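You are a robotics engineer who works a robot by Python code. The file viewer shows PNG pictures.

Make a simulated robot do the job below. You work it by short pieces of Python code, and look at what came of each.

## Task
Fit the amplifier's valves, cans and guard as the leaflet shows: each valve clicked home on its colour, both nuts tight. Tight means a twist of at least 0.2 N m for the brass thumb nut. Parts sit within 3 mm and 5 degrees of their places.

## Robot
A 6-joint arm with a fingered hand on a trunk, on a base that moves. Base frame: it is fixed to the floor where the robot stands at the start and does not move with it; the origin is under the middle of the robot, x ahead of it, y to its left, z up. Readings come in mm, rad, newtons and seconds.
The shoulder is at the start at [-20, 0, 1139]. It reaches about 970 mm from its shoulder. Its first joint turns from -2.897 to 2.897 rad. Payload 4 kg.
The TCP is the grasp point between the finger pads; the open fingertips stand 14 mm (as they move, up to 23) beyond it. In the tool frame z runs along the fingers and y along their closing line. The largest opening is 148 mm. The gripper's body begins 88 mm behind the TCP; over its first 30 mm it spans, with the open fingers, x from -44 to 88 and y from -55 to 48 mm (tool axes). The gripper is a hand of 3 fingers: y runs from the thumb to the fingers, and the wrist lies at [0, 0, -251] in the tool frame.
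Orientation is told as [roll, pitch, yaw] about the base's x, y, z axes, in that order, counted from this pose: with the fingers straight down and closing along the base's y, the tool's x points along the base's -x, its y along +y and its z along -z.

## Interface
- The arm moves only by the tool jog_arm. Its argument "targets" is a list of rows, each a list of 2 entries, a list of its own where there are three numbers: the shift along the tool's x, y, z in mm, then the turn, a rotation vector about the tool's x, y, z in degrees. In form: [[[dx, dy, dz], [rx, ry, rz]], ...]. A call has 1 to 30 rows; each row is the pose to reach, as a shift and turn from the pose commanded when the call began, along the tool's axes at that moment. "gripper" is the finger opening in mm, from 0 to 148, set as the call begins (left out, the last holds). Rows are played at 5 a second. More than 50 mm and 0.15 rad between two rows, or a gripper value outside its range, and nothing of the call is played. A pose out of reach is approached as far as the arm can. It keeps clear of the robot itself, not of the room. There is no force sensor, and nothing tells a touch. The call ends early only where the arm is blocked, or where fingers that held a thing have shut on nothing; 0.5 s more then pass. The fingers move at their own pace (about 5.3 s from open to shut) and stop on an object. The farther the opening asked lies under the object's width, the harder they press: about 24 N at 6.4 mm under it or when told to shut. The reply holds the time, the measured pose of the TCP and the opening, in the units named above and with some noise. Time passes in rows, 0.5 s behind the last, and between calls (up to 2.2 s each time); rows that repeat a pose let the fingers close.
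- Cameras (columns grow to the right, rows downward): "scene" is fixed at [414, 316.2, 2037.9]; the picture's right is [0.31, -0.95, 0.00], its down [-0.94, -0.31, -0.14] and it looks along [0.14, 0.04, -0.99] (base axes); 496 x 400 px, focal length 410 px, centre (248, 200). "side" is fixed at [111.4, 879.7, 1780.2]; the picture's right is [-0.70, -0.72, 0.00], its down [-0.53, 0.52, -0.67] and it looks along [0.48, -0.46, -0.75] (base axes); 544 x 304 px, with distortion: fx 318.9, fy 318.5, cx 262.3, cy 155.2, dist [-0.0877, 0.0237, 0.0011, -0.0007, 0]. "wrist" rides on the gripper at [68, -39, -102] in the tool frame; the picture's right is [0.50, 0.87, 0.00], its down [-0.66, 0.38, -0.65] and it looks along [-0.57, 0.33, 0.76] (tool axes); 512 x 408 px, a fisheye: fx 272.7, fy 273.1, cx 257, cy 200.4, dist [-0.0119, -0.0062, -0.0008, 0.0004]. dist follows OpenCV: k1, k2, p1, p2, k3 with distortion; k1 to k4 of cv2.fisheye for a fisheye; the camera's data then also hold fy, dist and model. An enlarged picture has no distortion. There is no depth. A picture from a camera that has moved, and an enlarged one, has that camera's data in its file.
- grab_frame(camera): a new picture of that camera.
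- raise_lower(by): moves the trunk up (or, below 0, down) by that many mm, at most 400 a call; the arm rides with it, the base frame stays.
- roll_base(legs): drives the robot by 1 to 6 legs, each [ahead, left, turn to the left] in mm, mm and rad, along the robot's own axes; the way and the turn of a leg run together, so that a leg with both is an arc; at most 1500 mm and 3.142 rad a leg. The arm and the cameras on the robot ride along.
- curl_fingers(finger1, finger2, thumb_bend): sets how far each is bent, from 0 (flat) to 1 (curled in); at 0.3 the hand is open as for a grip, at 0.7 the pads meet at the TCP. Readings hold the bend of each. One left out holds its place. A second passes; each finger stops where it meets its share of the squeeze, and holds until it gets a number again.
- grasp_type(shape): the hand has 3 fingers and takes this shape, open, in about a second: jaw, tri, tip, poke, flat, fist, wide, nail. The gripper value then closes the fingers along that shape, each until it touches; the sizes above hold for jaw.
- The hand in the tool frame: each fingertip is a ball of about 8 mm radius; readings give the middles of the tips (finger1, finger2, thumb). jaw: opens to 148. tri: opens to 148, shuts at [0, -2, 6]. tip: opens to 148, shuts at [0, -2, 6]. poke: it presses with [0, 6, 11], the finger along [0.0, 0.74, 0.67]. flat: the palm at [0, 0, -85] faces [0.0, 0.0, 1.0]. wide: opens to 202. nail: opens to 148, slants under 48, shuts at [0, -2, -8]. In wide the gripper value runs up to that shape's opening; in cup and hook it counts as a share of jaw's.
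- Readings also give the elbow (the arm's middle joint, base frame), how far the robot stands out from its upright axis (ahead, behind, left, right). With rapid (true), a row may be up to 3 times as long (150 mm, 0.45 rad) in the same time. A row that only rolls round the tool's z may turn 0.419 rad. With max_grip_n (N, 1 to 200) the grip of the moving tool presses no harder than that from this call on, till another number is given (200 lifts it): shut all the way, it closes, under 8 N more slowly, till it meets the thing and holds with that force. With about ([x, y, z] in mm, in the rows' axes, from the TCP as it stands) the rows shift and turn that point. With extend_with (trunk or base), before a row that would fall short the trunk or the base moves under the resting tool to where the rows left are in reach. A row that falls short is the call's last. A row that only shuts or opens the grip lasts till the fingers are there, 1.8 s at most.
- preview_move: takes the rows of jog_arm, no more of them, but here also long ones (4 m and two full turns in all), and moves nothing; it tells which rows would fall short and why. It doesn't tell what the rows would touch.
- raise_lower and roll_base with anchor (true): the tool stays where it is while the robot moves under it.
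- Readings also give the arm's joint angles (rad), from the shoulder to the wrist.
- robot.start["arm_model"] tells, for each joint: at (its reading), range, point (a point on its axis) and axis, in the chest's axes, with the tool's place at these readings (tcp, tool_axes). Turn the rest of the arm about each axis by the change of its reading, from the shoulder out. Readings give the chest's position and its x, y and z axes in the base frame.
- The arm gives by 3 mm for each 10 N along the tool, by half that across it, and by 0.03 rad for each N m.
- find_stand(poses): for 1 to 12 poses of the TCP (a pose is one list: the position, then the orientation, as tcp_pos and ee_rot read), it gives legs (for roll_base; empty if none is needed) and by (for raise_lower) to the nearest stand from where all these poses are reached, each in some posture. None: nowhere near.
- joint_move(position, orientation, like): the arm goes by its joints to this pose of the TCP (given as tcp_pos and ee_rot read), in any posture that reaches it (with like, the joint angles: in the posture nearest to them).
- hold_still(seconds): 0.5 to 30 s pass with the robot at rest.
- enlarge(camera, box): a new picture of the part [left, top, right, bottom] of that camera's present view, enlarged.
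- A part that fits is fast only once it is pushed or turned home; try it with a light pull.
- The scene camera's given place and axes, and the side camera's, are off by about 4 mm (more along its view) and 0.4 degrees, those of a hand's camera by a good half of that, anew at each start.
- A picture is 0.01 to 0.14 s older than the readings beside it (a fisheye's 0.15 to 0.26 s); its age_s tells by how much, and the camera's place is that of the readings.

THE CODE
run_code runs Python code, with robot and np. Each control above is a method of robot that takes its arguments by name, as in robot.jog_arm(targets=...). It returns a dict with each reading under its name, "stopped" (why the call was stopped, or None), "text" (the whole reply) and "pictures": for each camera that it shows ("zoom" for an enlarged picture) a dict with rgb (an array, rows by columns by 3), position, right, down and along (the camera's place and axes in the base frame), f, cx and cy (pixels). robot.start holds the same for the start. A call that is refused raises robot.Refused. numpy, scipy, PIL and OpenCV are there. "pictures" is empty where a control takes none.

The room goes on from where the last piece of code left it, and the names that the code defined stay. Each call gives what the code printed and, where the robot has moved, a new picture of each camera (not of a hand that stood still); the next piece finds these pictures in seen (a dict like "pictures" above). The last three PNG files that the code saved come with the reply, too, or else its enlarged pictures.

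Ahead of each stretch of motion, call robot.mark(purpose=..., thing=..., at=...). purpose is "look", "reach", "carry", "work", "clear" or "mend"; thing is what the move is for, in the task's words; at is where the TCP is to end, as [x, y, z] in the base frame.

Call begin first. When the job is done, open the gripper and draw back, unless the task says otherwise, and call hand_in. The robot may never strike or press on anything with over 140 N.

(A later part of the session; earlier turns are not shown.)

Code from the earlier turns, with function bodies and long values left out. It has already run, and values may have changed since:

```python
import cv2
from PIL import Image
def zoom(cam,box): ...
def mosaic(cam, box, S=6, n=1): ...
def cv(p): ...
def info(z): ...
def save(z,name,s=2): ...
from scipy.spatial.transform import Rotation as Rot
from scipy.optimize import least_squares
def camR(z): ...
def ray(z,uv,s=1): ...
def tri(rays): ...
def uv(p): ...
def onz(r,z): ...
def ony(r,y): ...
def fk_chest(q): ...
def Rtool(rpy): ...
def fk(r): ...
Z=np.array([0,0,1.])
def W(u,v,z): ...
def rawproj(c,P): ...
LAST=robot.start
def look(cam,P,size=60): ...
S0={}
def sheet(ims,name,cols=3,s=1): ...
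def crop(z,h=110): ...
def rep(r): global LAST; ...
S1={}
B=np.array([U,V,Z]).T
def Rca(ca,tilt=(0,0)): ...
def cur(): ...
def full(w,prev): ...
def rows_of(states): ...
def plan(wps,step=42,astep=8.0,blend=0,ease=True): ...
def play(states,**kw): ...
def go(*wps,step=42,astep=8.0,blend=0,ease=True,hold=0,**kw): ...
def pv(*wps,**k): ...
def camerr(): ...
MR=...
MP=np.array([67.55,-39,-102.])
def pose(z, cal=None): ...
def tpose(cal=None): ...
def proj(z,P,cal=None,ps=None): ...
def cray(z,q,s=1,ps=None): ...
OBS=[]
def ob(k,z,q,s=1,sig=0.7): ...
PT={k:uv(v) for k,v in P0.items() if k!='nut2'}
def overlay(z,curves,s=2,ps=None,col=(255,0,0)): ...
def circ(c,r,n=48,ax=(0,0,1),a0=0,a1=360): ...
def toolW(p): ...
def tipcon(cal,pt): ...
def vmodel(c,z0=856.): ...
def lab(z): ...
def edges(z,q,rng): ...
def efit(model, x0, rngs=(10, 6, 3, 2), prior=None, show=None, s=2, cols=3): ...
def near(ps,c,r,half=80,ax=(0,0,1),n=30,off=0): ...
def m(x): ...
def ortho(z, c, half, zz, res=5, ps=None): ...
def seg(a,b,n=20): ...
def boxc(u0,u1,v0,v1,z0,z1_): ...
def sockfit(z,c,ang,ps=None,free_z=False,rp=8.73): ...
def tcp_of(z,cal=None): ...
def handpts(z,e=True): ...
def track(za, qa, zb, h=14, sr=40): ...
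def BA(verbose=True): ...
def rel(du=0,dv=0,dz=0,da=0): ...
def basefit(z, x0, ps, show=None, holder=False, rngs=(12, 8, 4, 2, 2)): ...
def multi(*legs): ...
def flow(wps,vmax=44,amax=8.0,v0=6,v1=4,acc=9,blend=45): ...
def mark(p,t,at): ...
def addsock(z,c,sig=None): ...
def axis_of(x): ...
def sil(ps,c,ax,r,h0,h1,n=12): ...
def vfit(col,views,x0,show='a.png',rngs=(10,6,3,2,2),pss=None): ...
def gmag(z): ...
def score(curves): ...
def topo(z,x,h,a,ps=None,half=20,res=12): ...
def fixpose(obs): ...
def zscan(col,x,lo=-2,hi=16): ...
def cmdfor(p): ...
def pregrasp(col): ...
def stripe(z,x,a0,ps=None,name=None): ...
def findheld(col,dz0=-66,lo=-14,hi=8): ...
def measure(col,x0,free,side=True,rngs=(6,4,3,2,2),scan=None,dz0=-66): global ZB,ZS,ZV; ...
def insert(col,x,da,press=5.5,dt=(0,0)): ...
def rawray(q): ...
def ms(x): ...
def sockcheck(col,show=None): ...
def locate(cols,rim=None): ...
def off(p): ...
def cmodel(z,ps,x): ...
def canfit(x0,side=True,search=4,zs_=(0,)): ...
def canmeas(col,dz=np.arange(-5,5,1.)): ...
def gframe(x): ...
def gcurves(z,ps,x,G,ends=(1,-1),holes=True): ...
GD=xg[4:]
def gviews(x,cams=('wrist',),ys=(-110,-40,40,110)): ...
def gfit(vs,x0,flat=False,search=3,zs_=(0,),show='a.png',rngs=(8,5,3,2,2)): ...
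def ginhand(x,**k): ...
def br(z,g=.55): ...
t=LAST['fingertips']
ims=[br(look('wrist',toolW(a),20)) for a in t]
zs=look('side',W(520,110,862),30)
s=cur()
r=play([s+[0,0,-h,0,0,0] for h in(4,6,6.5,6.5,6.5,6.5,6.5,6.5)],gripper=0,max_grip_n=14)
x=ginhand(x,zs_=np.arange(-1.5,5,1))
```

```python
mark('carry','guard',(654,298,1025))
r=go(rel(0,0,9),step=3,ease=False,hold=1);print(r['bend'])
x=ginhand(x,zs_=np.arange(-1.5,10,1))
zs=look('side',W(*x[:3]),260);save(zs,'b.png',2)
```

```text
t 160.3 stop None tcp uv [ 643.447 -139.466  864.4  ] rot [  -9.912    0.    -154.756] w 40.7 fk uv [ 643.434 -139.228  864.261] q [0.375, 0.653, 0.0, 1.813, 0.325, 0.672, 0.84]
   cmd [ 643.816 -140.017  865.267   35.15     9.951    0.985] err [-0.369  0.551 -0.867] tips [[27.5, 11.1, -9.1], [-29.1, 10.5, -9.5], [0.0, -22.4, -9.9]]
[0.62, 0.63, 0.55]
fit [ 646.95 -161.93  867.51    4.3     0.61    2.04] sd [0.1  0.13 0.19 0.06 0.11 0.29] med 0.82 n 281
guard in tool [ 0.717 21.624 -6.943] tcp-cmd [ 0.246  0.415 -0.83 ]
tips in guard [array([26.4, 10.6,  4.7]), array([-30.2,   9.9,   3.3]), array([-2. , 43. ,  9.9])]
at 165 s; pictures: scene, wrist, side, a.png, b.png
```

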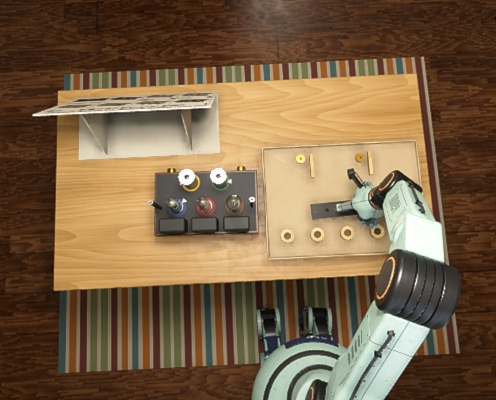

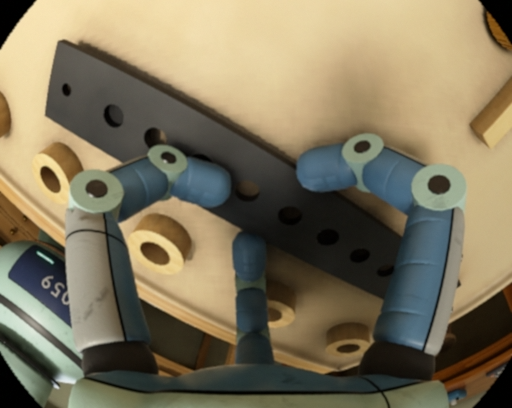

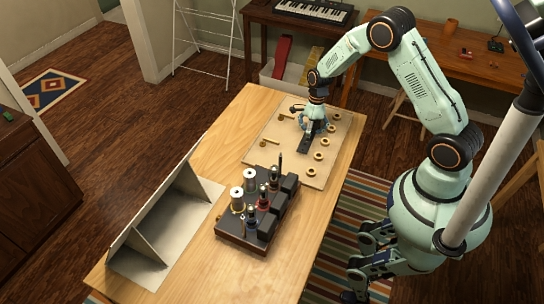

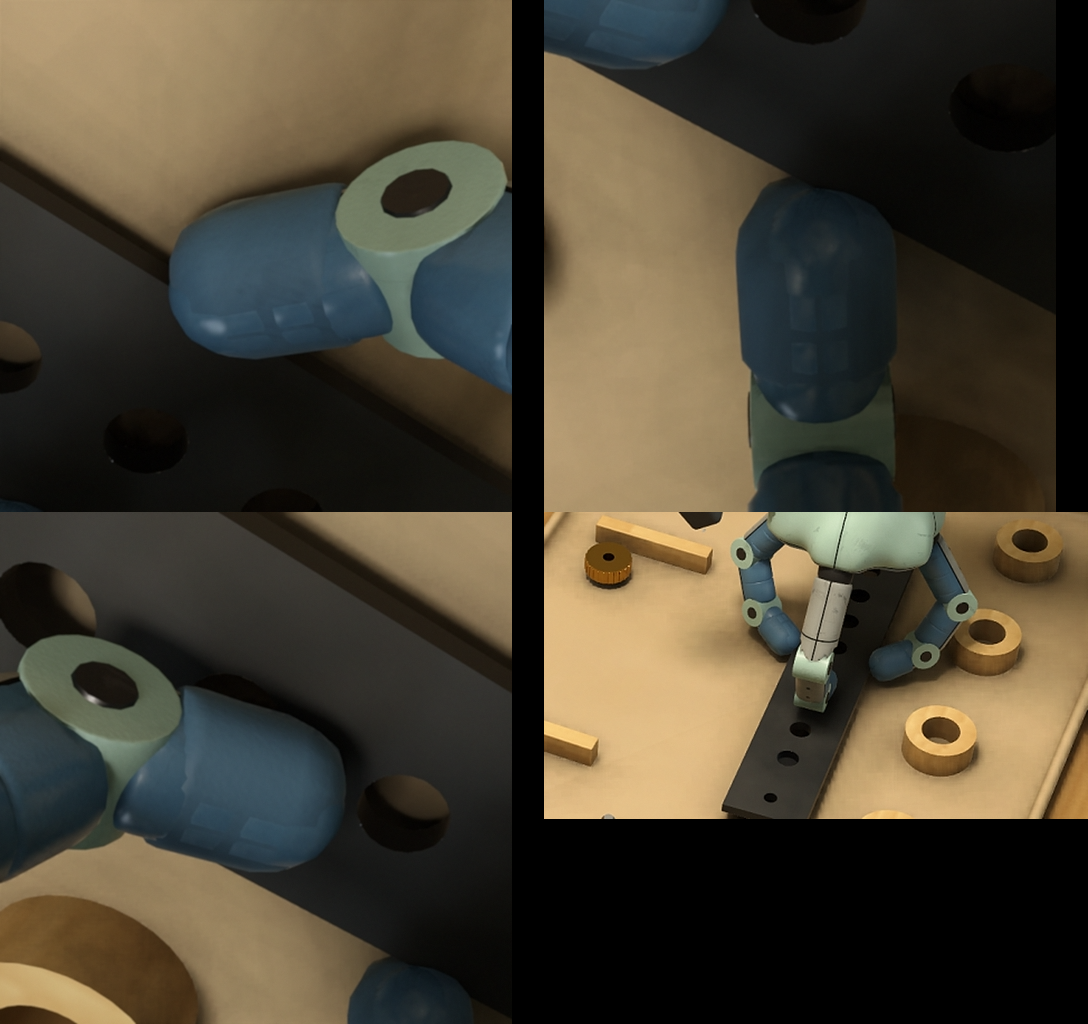

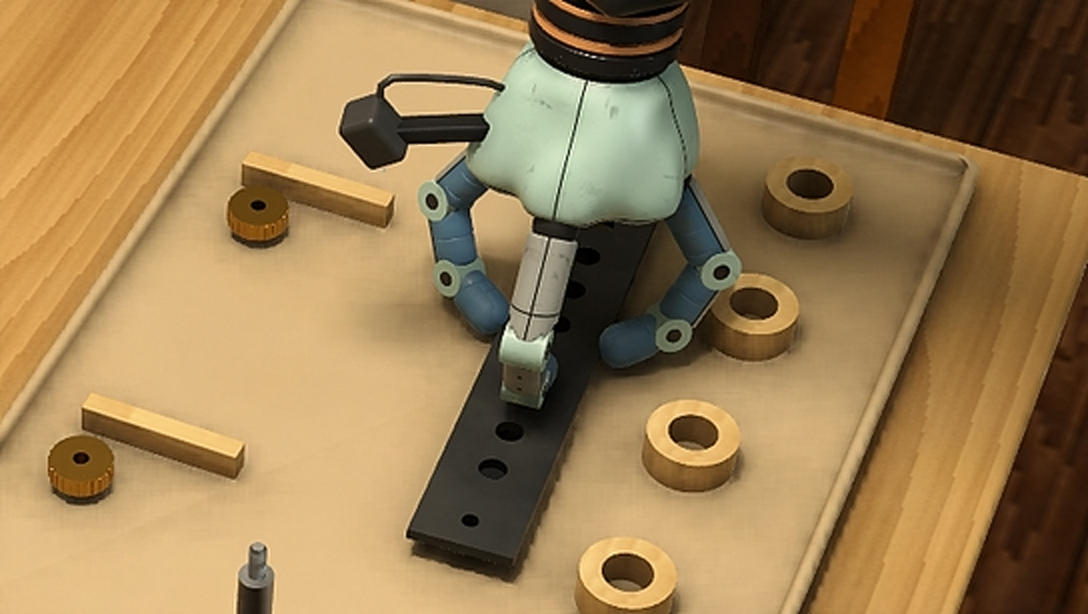

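```python
def look(cam,P,size=60):
    c=dict(robot.start['pictures'][cam])
    if cam=='wrist':
        s=cur();R=Rtool(LAST['ee_rot']);M=R@MR;c.update(position=np.array(LAST['tcp_pos'])+R@MP,right=M[:,0],down=M[:,1],along=M[:,2])
    H_,W_=c['rgb'].shape[:2]
    p=rawproj(c,P)[0];h=size/2/np.linalg.norm(np.array(P)-c['position'])*c['f']
    hy=max(h,H_/12*0.8);hx=hy if cam=='wrist' else hy*W_/H_
    box=[max(0,p[0]-hx),max(0,p[1]-hy),min(W_,p[0]+hx),min(H_,p[1]+hy)]
    z=zoom(cam,box);z['cam']=cam;z['t']=LAST['time'];return z
old=np.array(Image.open('a.png'))
new=[look('wrist',toolW(t),55) for t in (LAST['fingertips'][0],LAST['fingertips'][2])]
g_=lambda i:cv2.cvtColor(br(np.ascontiguousarray(i)),cv2.COLOR_RGB2GRAY)
for o,n,q in ((old[:512,:512],new[0],[(145,440),(20,350),(230,190)]),(old[512:1024,:512],new[1],[(403,328),(60,90),(300,240)])):
    p,st_,er=cv2.calcOpticalFlowPyrLK(g_(o),g_(n['rgb']),np.float32([q]).reshape(-1,1,2),None,winSize=(91,91),maxLevel=1);print(p.reshape(-1,2)-q)
vs=gviews(x,ys=(-60,20,100))+[zs]
x=gfit(vs,np.array([646.6,-158.5,870.5,4.4,0.5,0]),zs_=(-2,-1,0,1,2),search=2.25)
tp,Rt=tcp_of(vs[0]);tp=tp+Rt@[-1.04,.6,0];print(Rt.T@(x[:3]-tp),[(gframe(x).T@(tp+Rt@t-x[:3])).round(1) for t in LAST['fingertips']])
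```

```text
[[-5.802 10.841]
 [-4.788 12.01 ]
 [-7.039 13.935]]
[[-3.3   11.302]
 [-0.137 13.384]
 [-2.226 12.158]]
fit [ 646.4  -158.07  870.13    4.51    1.98   -0.43] sd [0.03 0.07 0.06 0.03 0.04 0.13] med 0.53 n 877
[ 0.641 17.349 -8.937] [array([26.8,  6.6,  0.7]), array([-29.8,   6.2,   1.9]), array([-1.3, 39.2,  6.5])]
at 168 s; pictures: a.png
```

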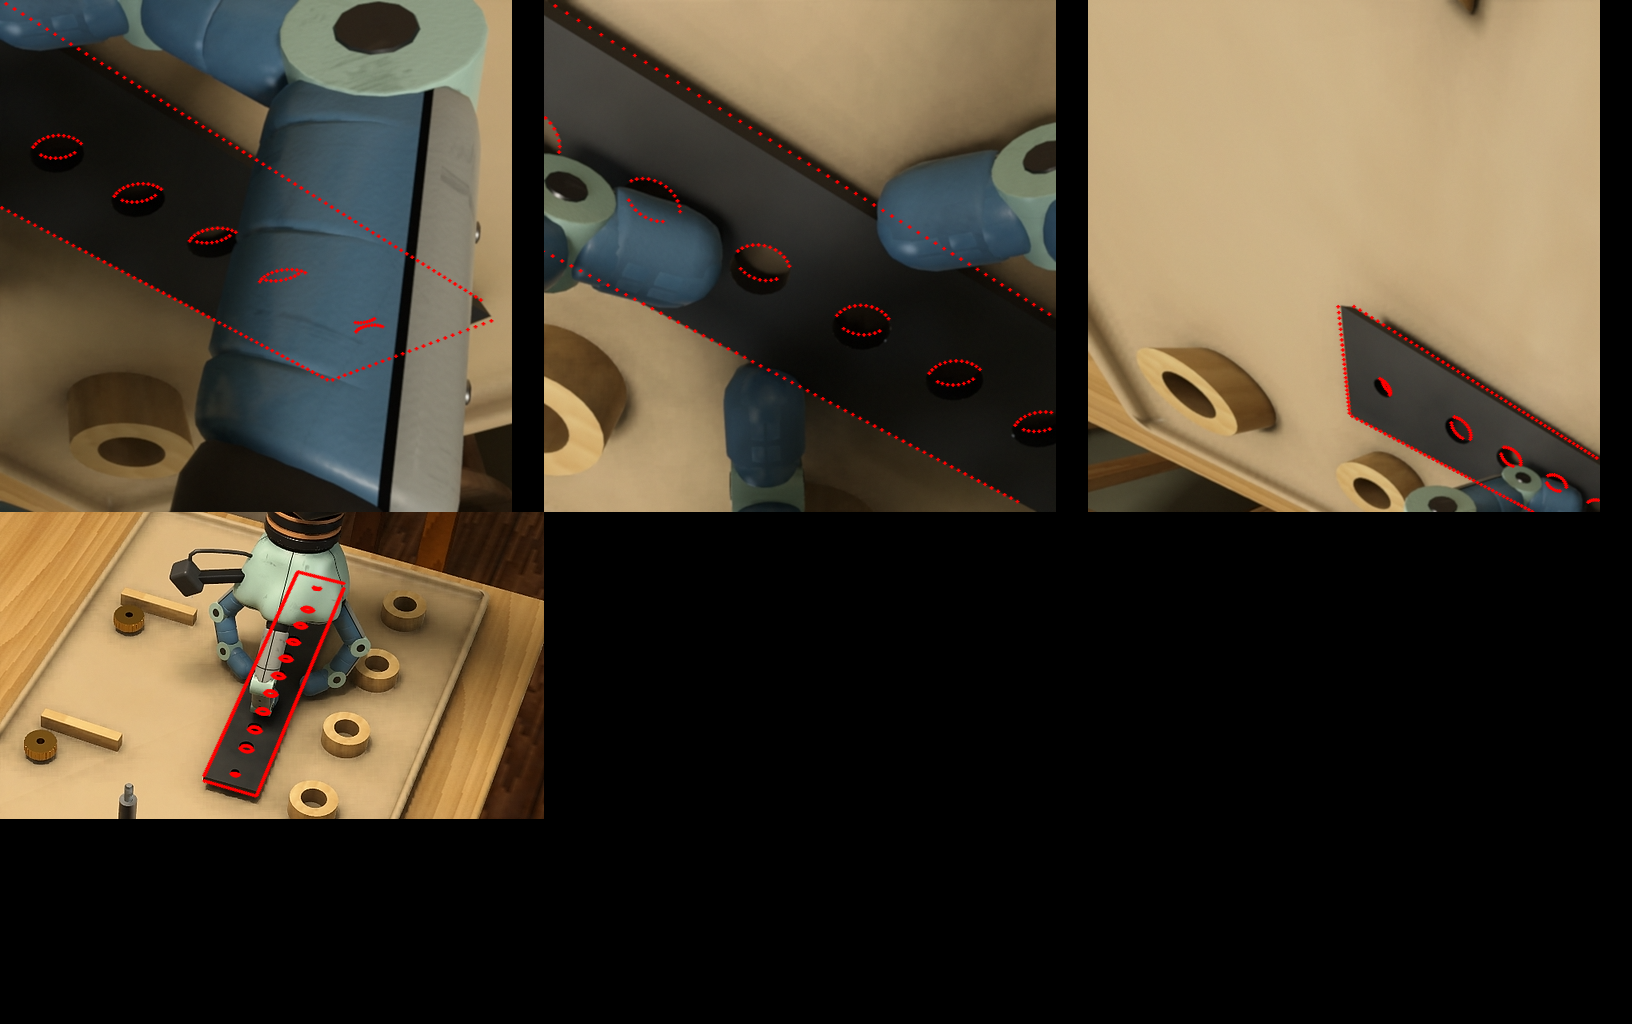

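```python
s=cur();r=go((s[0],s[1],s[2]+9,s[3],7.6,0.75),step=3,ease=False,hold=1)
GT=Rt.T@(x[:3]-tp);GR=Rt.T@gframe(x)
def gheld(ys=(-60,20,75),extra=(),search=1.5,zs_=(-1,0,1),show='a.png'):
    global GT,GR
    s=cur();Rc=B.T@Rca(s[3],s[4:])
    xx=np.r_[s[:3]+Rc@GT,np.degrees(Rot.from_matrix(Rc@GR).as_euler('zxy'))];vs=gviews(xx,ys=ys)
    tp,Rt=tcp_of(vs[0]);tp=tp+Rt@[-1.04,.6,0]
    xx=np.r_[tp+Rt@GT,np.degrees(Rot.from_matrix(Rt@GR).as_euler('zxy'))]
    xx=gfit(vs+list(extra),xx,search=search,zs_=zs_,show=show,rngs=(6,4,3,2,2))
    g2=Rt.T@gframe(xx);print('turned in hand',np.degrees(Rot.from_matrix(GR.T@g2).as_rotvec()).round(2))
    GT=Rt.T@(xx[:3]-tp);GR=g2
    print('in tool',GT,'tcp-cmd',tp-s[:3],[(gframe(xx).T@(tp+Rt@t-xx[:3])).round(1) for t in LAST['fingertips']]);return xx
x=gheld()
```

```text
t 170.9 stop None tcp uv [ 642.936 -139.708  874.6  ] rot [  -7.735    0.229 -154.756] w 40.9 fk uv [ 641.942 -139.831  873.062] q [0.361, 0.621, 0.0, 1.838, 0.276, 0.648, 0.892]
   cmd [ 643.816 -140.017  874.267   35.15     7.6      0.75 ] err [-0.88   0.31   0.333] tips [[27.5, 11.1, -9.1], [-29.1, 10.5, -9.5], [0.0, -22.4, -9.9]]
fit [ 648.64 -158.4   882.69    4.87    0.04    2.67] sd [0.06 0.13 0.1  0.04 0.07 0.27] med 0.64 n 289
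turned in hand [0.54 3.58 0.31]
in tool [ 3.734 16.184 -9.664] tcp-cmd [-0.542 -1.474  1.022] [array([23.7,  5.4,  1.3]), array([-32.9,   5.3,  -1.1]), array([-4.5, 38.2,  5.1])]
at 171 s; pictures: scene, wrist, side, a.png
```

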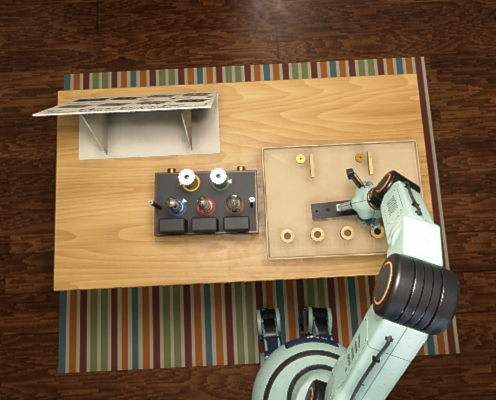

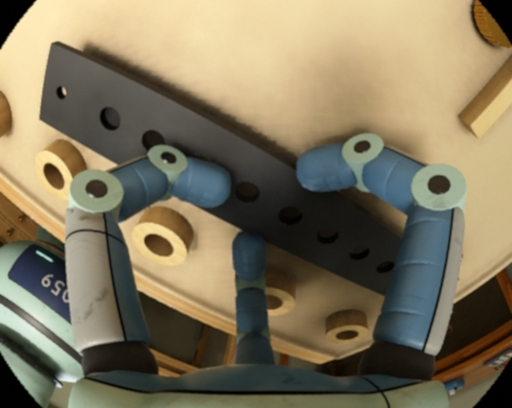

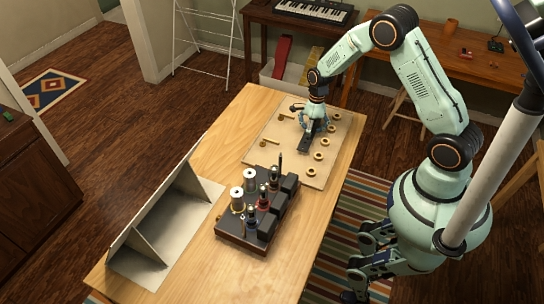

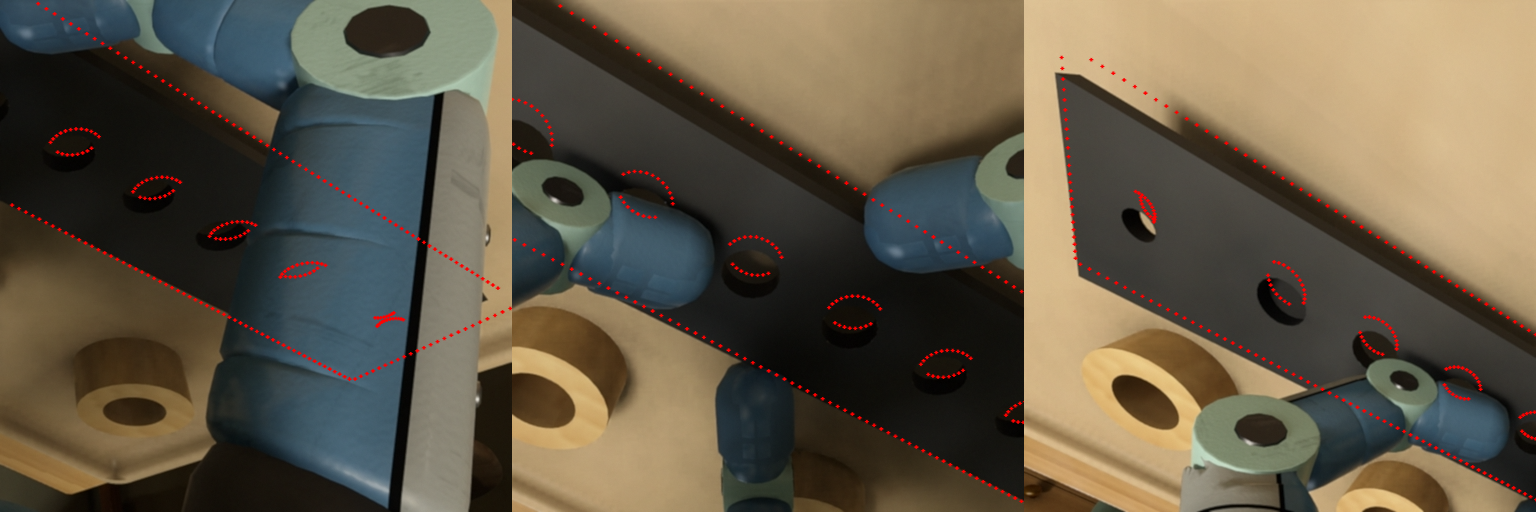

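```python
def gcurves(z,ps,x,G,ends=(1,-1),holes=True):
    L,Wd,th,hp,rs,bp,rb=G;R=gframe(x);T_=lambda P:np.array(P)@R.T+x[:3];cam=(ps[0]-x[:3])@R;o=[]
    for sg in(1,-1):
        for h in ([0,-th] if sg*cam[0]>Wd/2+.3*abs(cam[2]) else [-th] if sg*cam[0]>Wd/2 else [0]): o.append(T_(seg([sg*Wd/2,-L/2+1,h],[sg*Wd/2,L/2-1,h],140 if h==0 else 50)))
        for h in ([0,-th] if sg*cam[1]>L/2+.3*abs(cam[2]) else [-th] if sg*cam[1]>L/2 else [0]): o.append(T_(seg([-Wd/2+1,sg*L/2,h],[Wd/2-1,sg*L/2,h],30)))
    for yv,r_ in [(hp/2,rs),(-hp/2,rs)]+[(i*bp,rb) for i in range(-4,5)]:
        o.append(T_(circ([0,yv,0],r_,28)) if z['cam']!='scene' else T_(near((cam,),[0,yv,0],r_,80,n=14)))
    return [(z,P,ps) for P in o]
def loglab(z):
    z['_lab']=cv2.GaussianBlur((np.log(z['rgb'].astype(np.float32)+6)*22).astype(np.float32),(0,0),.9);z.pop('_g',None);return z
_gv=gviews
def gviews(*a,**k): return [loglab(z) for z in _gv(*a,**k)]
GD[1]=44.0;GD[6]=5.95
vs=gviews(np.array([646.4,-158,880,4.5,0,0]),ys=(-60,20,75));sheet([br(z) for z in vs],'b.png',3)
from scipy.optimize import minimize
def gsearch(vs,x0,rng,n=700,seed=0):
    pss=[pose(z) for z in vs];cs=sum([gcurves(z,ps,x0,GD) for z,ps in zip(vs,pss)],[]);R_=gframe(x0);loc={}
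    for z,P,ps in cs:
        q=proj(z,P,ps=ps);H_,W_=z['rgb'].shape[:2];k=(((P-ps[0])@ps[1])[:,2]>5)&(q[:,0]>0)&(q[:,0]<W_)&(q[:,1]>0)&(q[:,1]<H_)
        Pl=(P-x0[:3])@R_;Tl=np.gradient(Pl,axis=0);Tl/=np.linalg.norm(Tl,axis=1)[:,None]
        loc.setdefault(id(z),[z,ps,[],[]]);loc[id(z)][2].append(Pl[k]);loc[id(z)][3].append(Tl[k])
    loc=[(z,ps,np.concatenate(P),np.concatenate(T_)) for z,ps,P,T_ in loc.values()]
    def sc_(x):
        R=gframe(x);s=0
        for z,ps,P,T_ in loc:
            if not len(P): continue
            q=proj(z,P@R.T+x[:3],ps=ps);t=proj(z,(P+.1*T_)@R.T+x[:3],ps=ps)-q;t/=np.linalg.norm(t,axis=1)[:,None];gx,gy=gmag(z)
            i=np.clip(np.round(q[:,1]).astype(int),0,gx.shape[0]-1);j=np.clip(np.round(q[:,0]).astype(int),0,gx.shape[1]-1)
            s+=np.minimum(np.linalg.norm(-gx[i,j]*t[:,1:]+gy[i,j]*t[:,:1],axis=1),4).sum()
        return s
    from scipy.optimize import differential_evolution
    o=differential_evolution(lambda x:-sc_(x),list(zip(x0-rng,x0+rng)),seed=seed,maxiter=70,popsize=14,polish=False,x0=x0,tol=1e-4);print('search',o.x.round(2),round(-o.fun));return o.x
x=gsearch(vs,np.array([645.8,-159.5,881,4.5,0.7,0]),np.array([2.5,2.5,2.5,1,2,2.5]))
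x=gfit(vs,x,search=0,rngs=(4,3,2,2))
tp,Rt=tcp_of(vs[0]);tp=tp+Rt@[-1.04,.6,0];GT=Rt.T@(x[:3]-tp);GR=Rt.T@gframe(x);print(GT,[(gframe(x).T@(tp+Rt@t-x[:3])).round(1) for t in LAST['fingertips']])
```

```text
search [ 645.3  -159.98  881.06    4.61    1.84    0.08] 2368
fit [ 645.26 -159.99  880.87    4.59    1.81   -0.1 ] sd [0.04 0.05 0.05 0.03 0.03 0.07] med 0.29 n 688
[ 0.211 17.68  -8.049] [array([27.2,  6.9,  1.7]), array([-29.4,   6.5,   2.2]), array([-0.9, 39.7,  6. ])]
at 171 s; pictures: b.png, a.png
```

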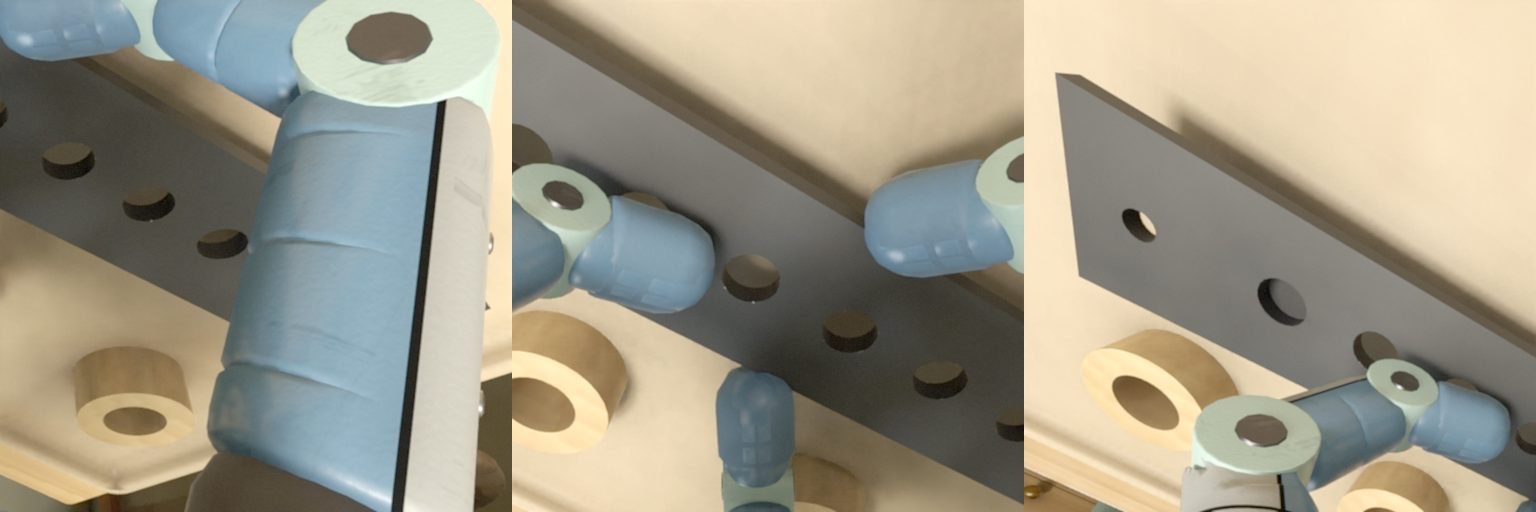

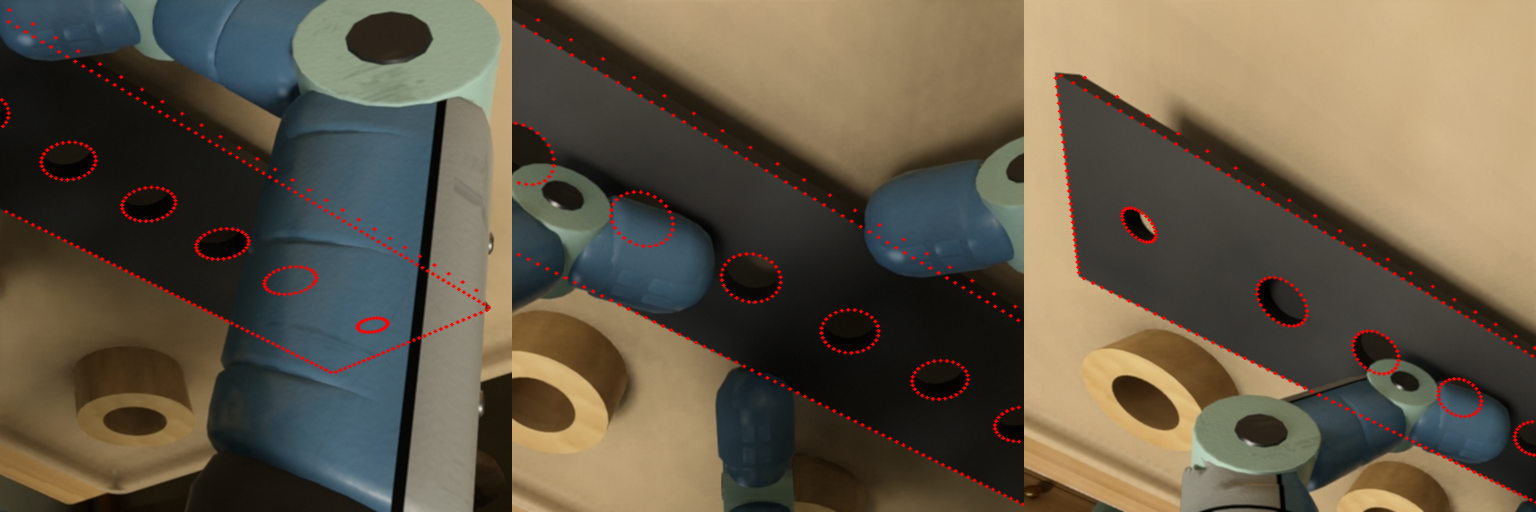

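```python
GD[6]=5.7
def gheld(ys=(-60,20,75),extra=(),rng=(1.5,1.5,1.5,.6,1.2,1.5),show='a.png'):
    global GT,GR,GV
    s=cur();Rc=B.T@Rca(s[3],s[4:])
    xx=np.r_[s[:3]+Rc@GT,np.degrees(Rot.from_matrix(Rc@GR).as_euler('zxy'))];vs=gviews(xx,ys=ys);GV=vs
    tp,Rt=tcp_of(vs[0]);tp=tp+Rt@[-1.04,.6,0]
    xx=np.r_[tp+Rt@GT,np.degrees(Rot.from_matrix(Rt@GR).as_euler('zxy'))]
    xx=gsearch(vs,xx,np.array(rng));xx=gfit(vs+list(extra),xx,search=0,show=show,rngs=(4,3,2,2))
    g2=Rt.T@gframe(xx);print('turned in hand',np.degrees(Rot.from_matrix(GR.T@g2).as_rotvec()).round(2))
    GT=Rt.T@(xx[:3]-tp);GR=g2
    print('in tool',GT,'tcp-cmd',tp-s[:3],[(gframe(xx).T@(tp+Rt@t-xx[:3])).round(1) for t in LAST['fingertips']]);return xx
s=cur();e=s+[0,0,1,0,-1.8,-0.18]
r=play([(s+e)/2,e,e,e],max_grip_n=18)
x=gheld(rng=(2,3,2,1,2.5,2))
```

```text
t 171.7 stop None tcp uv [ 642.499 -139.445  874.8  ] rot [  -6.016    0.    -154.756] w 39.1 fk uv [ 642.108 -139.715  874.836] q [0.346, 0.611, 0.0, 1.847, 0.23, 0.632, 0.944]
   cmd [ 643.816 -140.017  875.267   35.15     5.8      0.57 ] err [-1.318  0.572 -0.467] tips [[28.1, 7.9, -9.7], [-28.9, 9.5, -9.4], [-0.2, -21.4, -11.5]]
search [ 645.1  -156.96  882.3     5.49    2.07   -0.25] 2096
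fit [ 645.5  -156.26  882.96    6.16    1.32    0.31] sd [0.03 0.05 0.04 0.03 0.03 0.07] med 0.21 n 685
turned in hand [1.28 0.19 1.67]
in tool [ 0.168 15.719 -7.836] tcp-cmd [-0.05   0.122  1.561] [array([28. ,  7.3,  2.6]), array([-29. ,   6.4,   2. ]), array([ 0.1, 36.7,  6.7])]
at 172 s; pictures: scene, wrist, side, a.png
```

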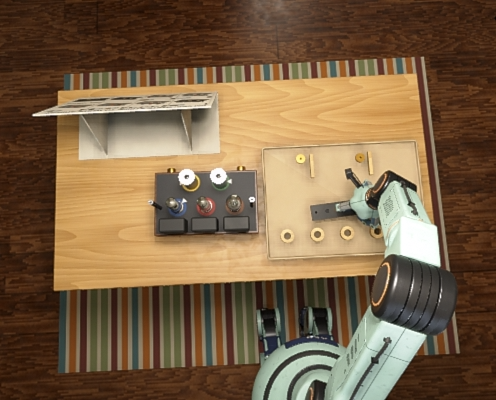

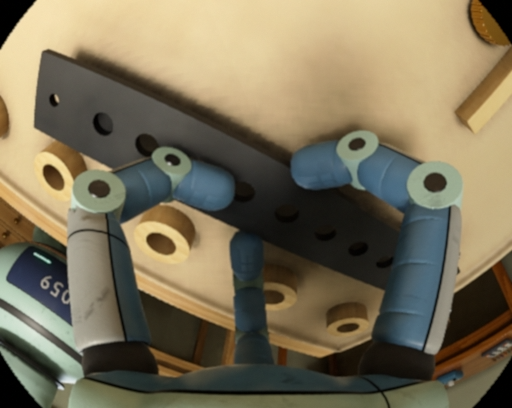

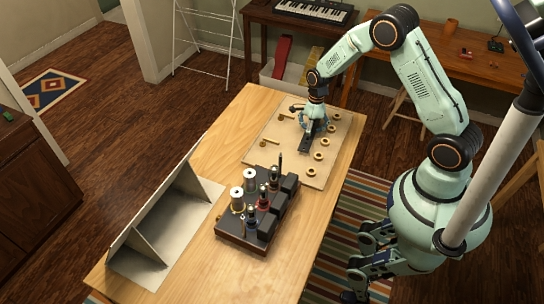

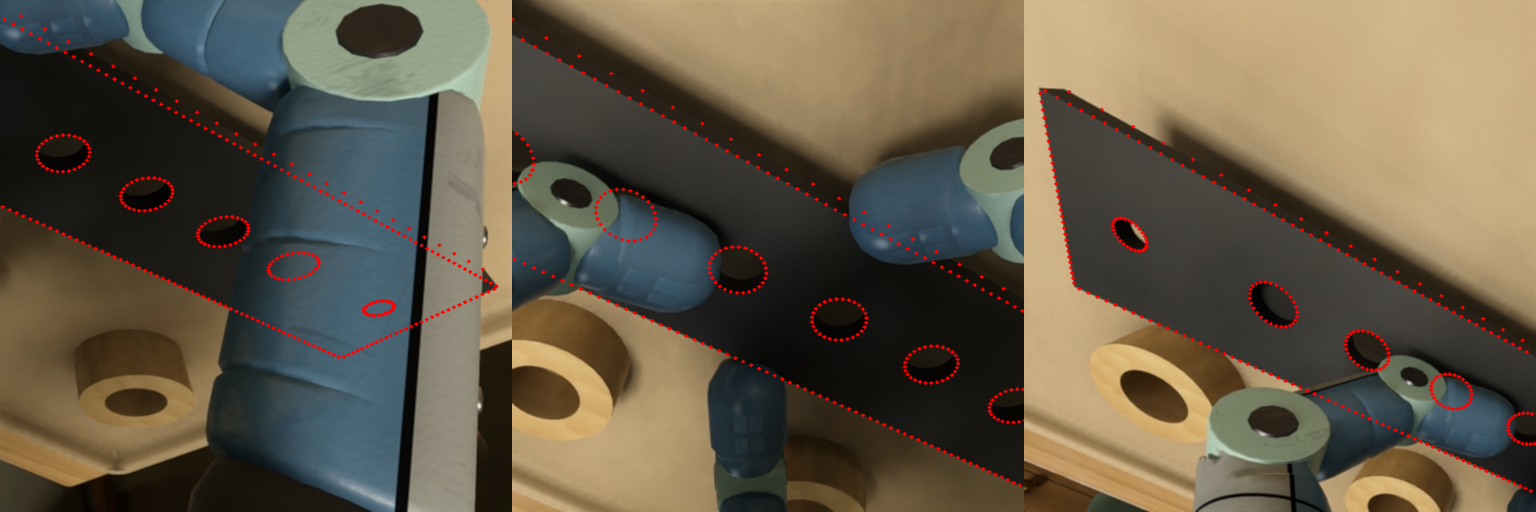

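```python
def gtarget(xt):
    # command that brings the held guard to pose xt, from the last measurement
    s=cur();Rc=B.T@Rca(s[3],s[4:]);dR=gframe(xt)@gframe(x).T;Rn=dR@Rc
    f=lambda y:Rot.from_matrix((B.T@Rca(y[0],y[1:])).T@Rn).as_rotvec()
    y=least_squares(f,s[3:]).x
    return np.r_[s[:3]+(xt[:3]-x[:3])-(Rn-Rc)@GT,y]
pc=(PT['postL']+PT['postR'])/2;print(PT['postL'],PT['postR'],PT['shL'],PT['s_red'])
g=gtarget(np.array([652,-45,1050,0,0,0]));print(g)
st=flow([g],vmax=18,v0=4,v1=3,acc=4)
r=play(st)
x=gheld(rng=(2,2,2,1.5,2,2))
```

```text
[ 654.105  408.265 1029.656] [ 654.48   152.421 1029.648] [ 654.115  408.252 1015.89 ] [654.391 280.411 919.637]
[ 652.096  -28.822 1041.921   29.005    4.486   -0.221]
t 175.2 stop None tcp uv [ 653.344  -29.357 1043.9  ] rot [  -4.526    0.229 -160.887] w 38.2 fk uv [ 651.438  -29.051 1042.395] q [0.112, 0.267, 0.0, 1.836, 0.117, 0.927, 1.403]
   cmd [ 652.096  -28.822 1041.921   29.005    4.486   -0.221] err [ 1.248 -0.535  1.979] tips [[28.1, 7.9, -9.7], [-28.9, 9.5, -9.4], [-0.2, -21.4, -11.5]]
search [ 651.74  -44.53 1049.9     0.32    0.16   -0.06] 2269
fit [ 651.65  -44.59 1049.77    0.38    0.22    0.03] sd [0.04 0.06 0.05 0.03 0.04 0.09] med 0.45 n 663
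turned in hand [0.28 0.18 0.31]
in tool [ 0.138 15.747 -7.81 ] tcp-cmd [-0.373  0.558  1.337] [array([28.1,  7.2,  2.7]), array([-28.9,   6.6,   1.9]), array([ 0.3, 36.8,  6.5])]
at 175 s; pictures: scene, wrist, side, a.png
```

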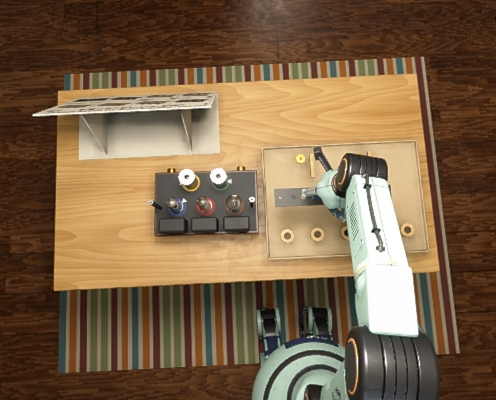

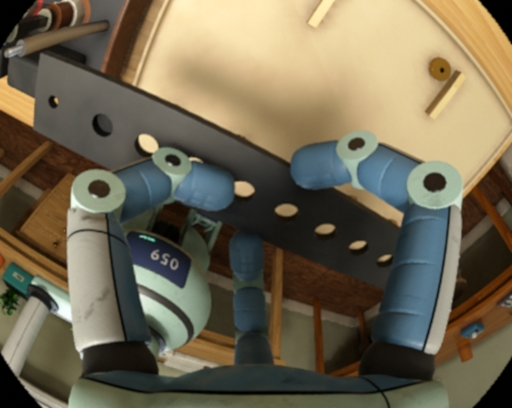

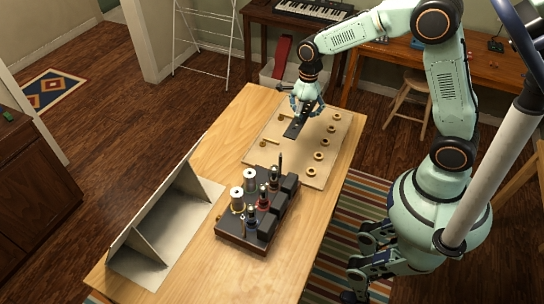

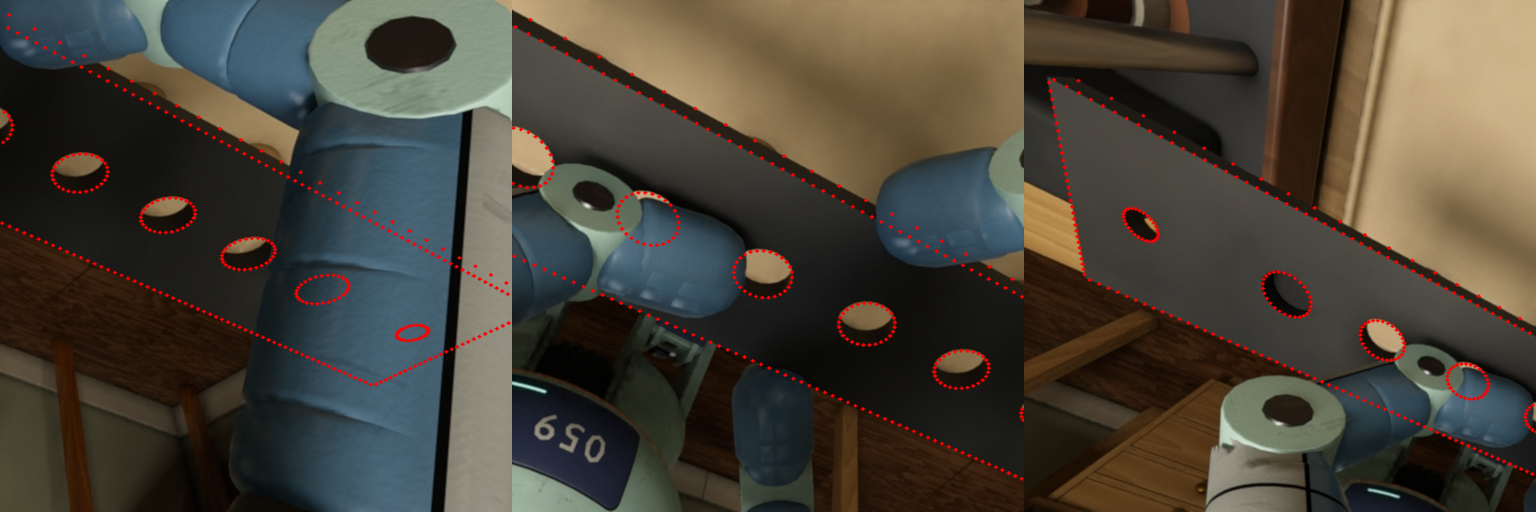

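```python
g1=gtarget(np.array([654.3,255,1050,0.05,0,0]));g=gtarget(np.array([654.35,280.4,1040,0.05,0,0]))
mark('carry','guard',g-[0,0,19,0,0,0])
st=flow([g1,g],vmax=20,v0=4,v1=1.5,acc=4,blend=15);print(len(st))
r=play(st)
def canloc():
    obs=[]
    for k in ('canY','canG'):
        z=look('wrist',W(*PT[k]),60);p_=pose(z)
        mm=lambda x:[(z,circ(PT[k]+x,20.47,60),p_),(z,circ(PT[k]+x,6.77,30),p_)]
        b=max((score(mm(np.array([a,b,0]))),a,b) for a in np.arange(-4,4.1,.4) for b in np.arange(-4,4.1,.4))
        d=efit(mm,[b[1],b[2],0],rngs=(5,3,2));obs.append((k,z,proj(z,PT[k]+d)[0],.5))
    n=len(OBS);fixpose(obs);del OBS[n:]
def fixedviews():
    return [loglab(look(c,W(*PT[k])+Z*8,70)) for c in('side','scene') for k in('postL','postR')]
FV=fixedviews();sheet([cv2.resize(br(crop(z,100),.7),None,fx=2.5,fy=2.5,interpolation=cv2.INTER_CUBIC) for z in FV]+[br(look('wrist',W(*PT[k])+Z*5,40)) for k in('postL','postR')],'b.png',3)
x=gheld()
```

```text
22
t 179.8 stop None tcp uv [ 654.932  297.54  1033.   ] rot [  -4.584    0.229 -161.402] w 38.2 fk uv [ 653.201  297.415 1032.677] q [-0.546, 0.471, 0.0, 1.553, 0.005, 0.97, 2.131]
   cmd [ 654.893  296.144 1032.093   28.68     4.265   -0.274] err [0.04  1.397 0.907] tips [[28.1, 7.9, -9.7], [-28.9, 9.5, -9.4], [-0.2, -21.4, -11.5]]
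search [ 654.75  281.73 1040.5     0.04    0.08   -0.25] 2427
fit [ 654.85  281.73 1040.7     0.03    0.08   -0.22] sd [0.03 0.05 0.04 0.02 0.03 0.07] med 0.3 n 673
turned in hand [-0.12 -0.27  0.12]
in tool [ 0.205 15.501 -7.773] tcp-cmd [0.091 1.663 2.107] [array([28. ,  6.9,  2.6]), array([-29. ,   6.4,   2.1]), array([ 0.3, 36.5,  6.6])]
at 180 s; pictures: scene, wrist, side, b.png, a.png
```

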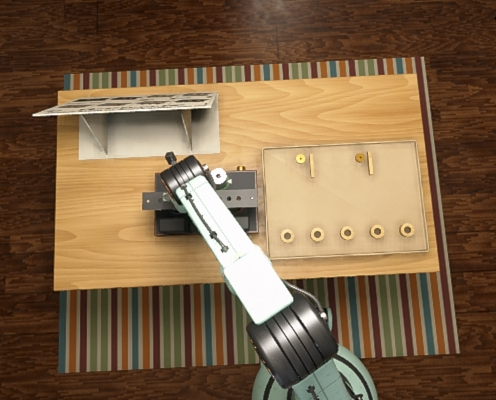

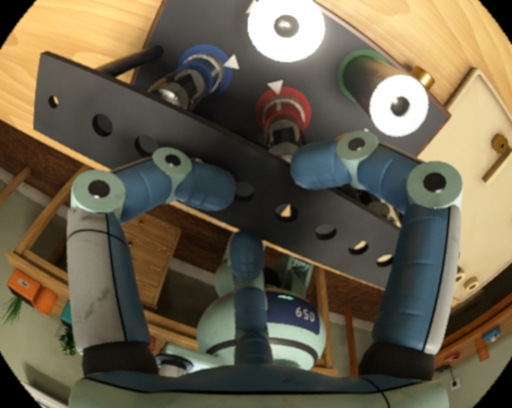

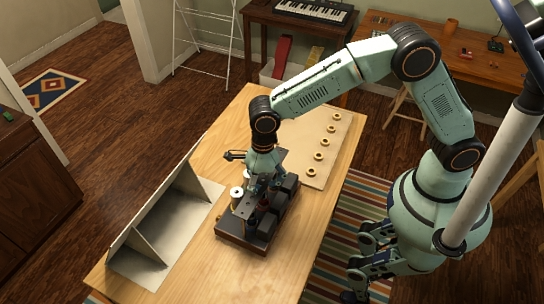

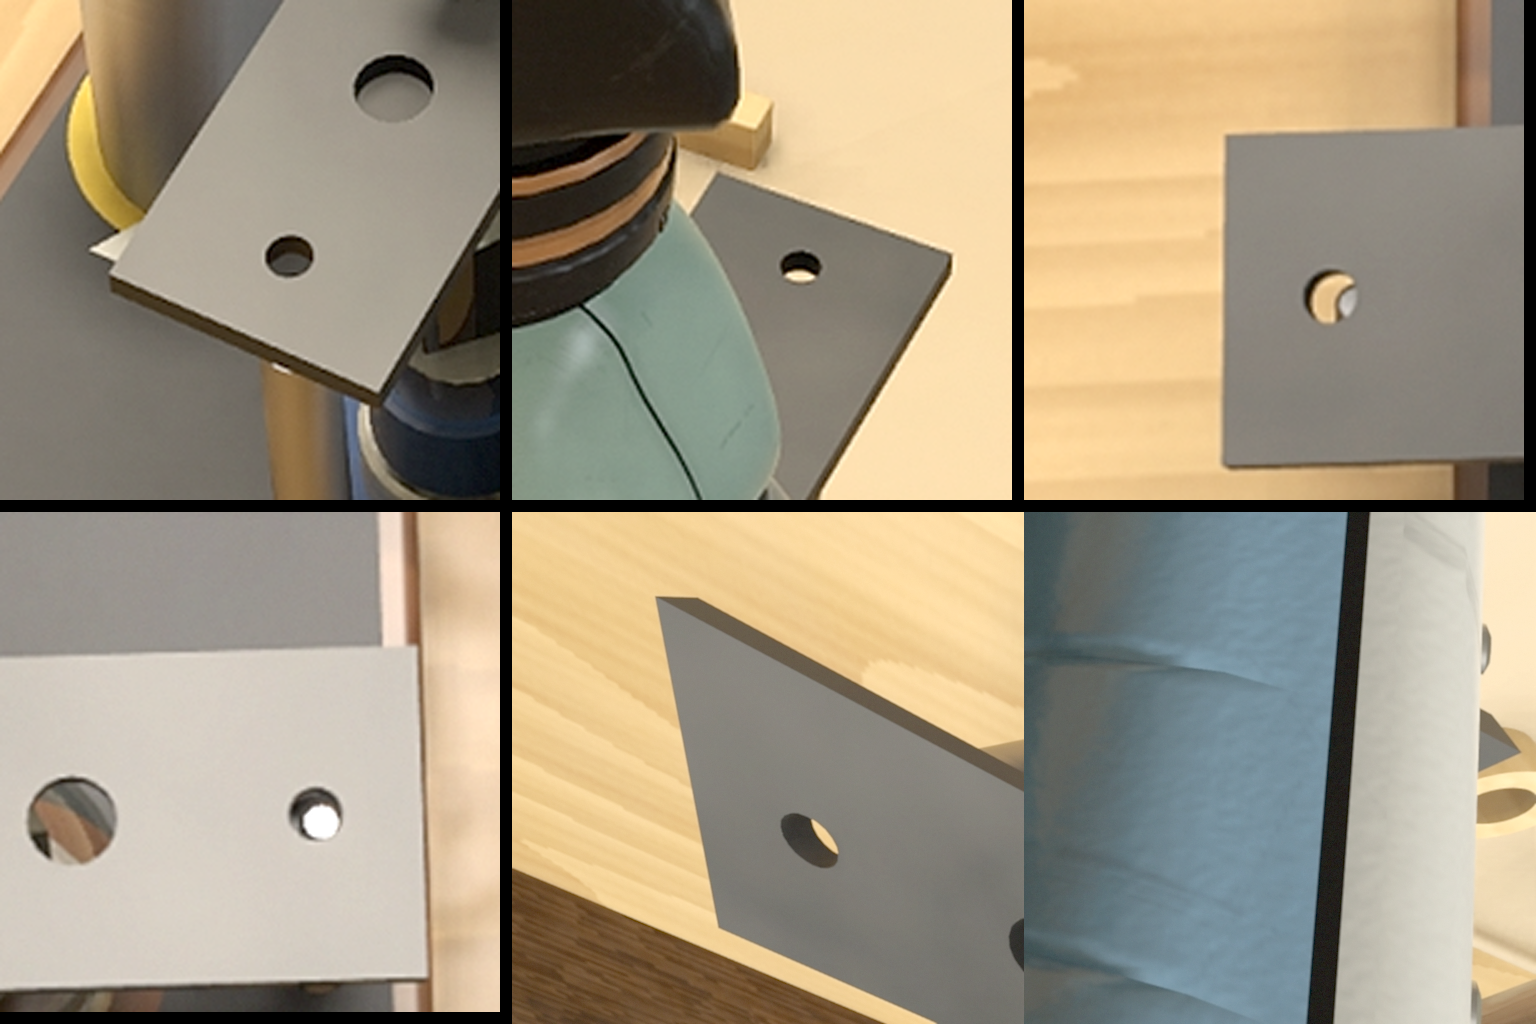

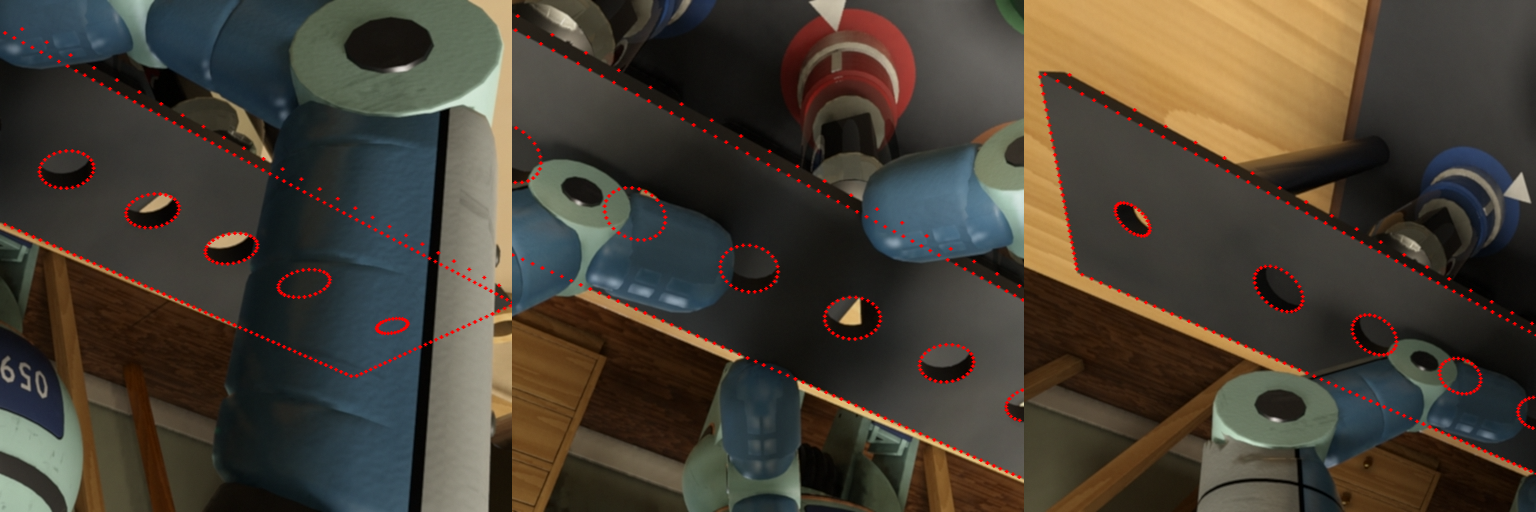

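```python
PP={}
for k,sh in (('postL','shL'),('postR','shR')):
    views=[S0[k,'side'],S0[k,'scene'],S0[k,'wrist']]+([S1[k]] if k=='postL' else []);pss=[pose(z) for z in views]
    def mp(x):
        u,v,zs_,rp,rs,zt,rt=x;o=[];c=np.array([u,v,zs_])
        for z,ps in zip(views,pss):
            o+=[(z,near(ps,c,rp,125),ps),(z,circ([u,v,zt],rt,16),ps)]+[(z,s_,ps) for s_ in sil(ps,c,Z,rp,-50,-3,20)]
            if z['cam']!='scene': o+=[(z,s_,ps) for s_ in sil(ps,c,Z,rs,3,11,8)]
        return o
    PP[k]=efit(mp,[*PT[sh],6,2.9,PT[k][2],2],rngs=(3,2,1.5),show='b.png')
def gfixed(x):
    global FV
    FV=fixedviews();xf=gfit(FV,x,search=0,rngs=(5,3,2,2),show=None)
    for k,sg in(('postL',1),('postR',-1)): print(k,'hole bottom - stud top',(xf[:3]+gframe(xf)@[0,128*sg,-4.8]-[*PP[k][:2],PP[k][5]]).round(2))
    sheet([cv2.resize(crop({'rgb':overlay(z,[c[1] for c in gcurves(z,pose(z),xf,GD)],2)},190),None,fx=1,fy=1) for z in FV],'a.png',4)
    return xf
xf=gfixed(x)
RIM=['blue','red'];locate([]);x=gfit(GV,x,search=2,zs_=(-1,0,1),show=None,rngs=(5,3,2,2))
```

```text
fit [ 654.34  408.32 1016.12    5.97    2.96 1030.24    2.  ] sd [0.02 0.02 0.08 0.02 0.04 0.1  0.04] med 0.31 n 390
fit [ 654.27  152.38 1016.36    5.94    2.92 1030.48    1.97] sd [0.03 0.02 0.07 0.02 0.05 0.08 0.05] med 0.21 n 286
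fit [ 653.99  281.27 1039.94    0.04    0.06   -0.61] sd [0.02 0.02 0.05 0.01 0.02 0.15] med 0.49 n 644
postL hole bottom - stud top [-0.39  0.96  5.04]
postR hole bottom - stud top [-0.15  0.9   4.53]
located by [] [0. 0. 0. 0. 0. 0.] 0.0
fit [0.93 1.44 0.06] sd [0.07 0.05 0.29] med 0.21 n 59
fit [0.92 1.29 0.29] sd [0.1  0.08 0.45] med 0.2 n 58
located by ['s_blue', 's_red'] [-0.97 -1.2  -0.62 -0.03  0.02  0.05] 0.92
fit [ 653.88  280.43 1040.13    0.08    0.05   -0.19] sd [0.03 0.05 0.04 0.02 0.03 0.07] med 0.22 n 669
at 180 s; pictures: b.png, a.png
```

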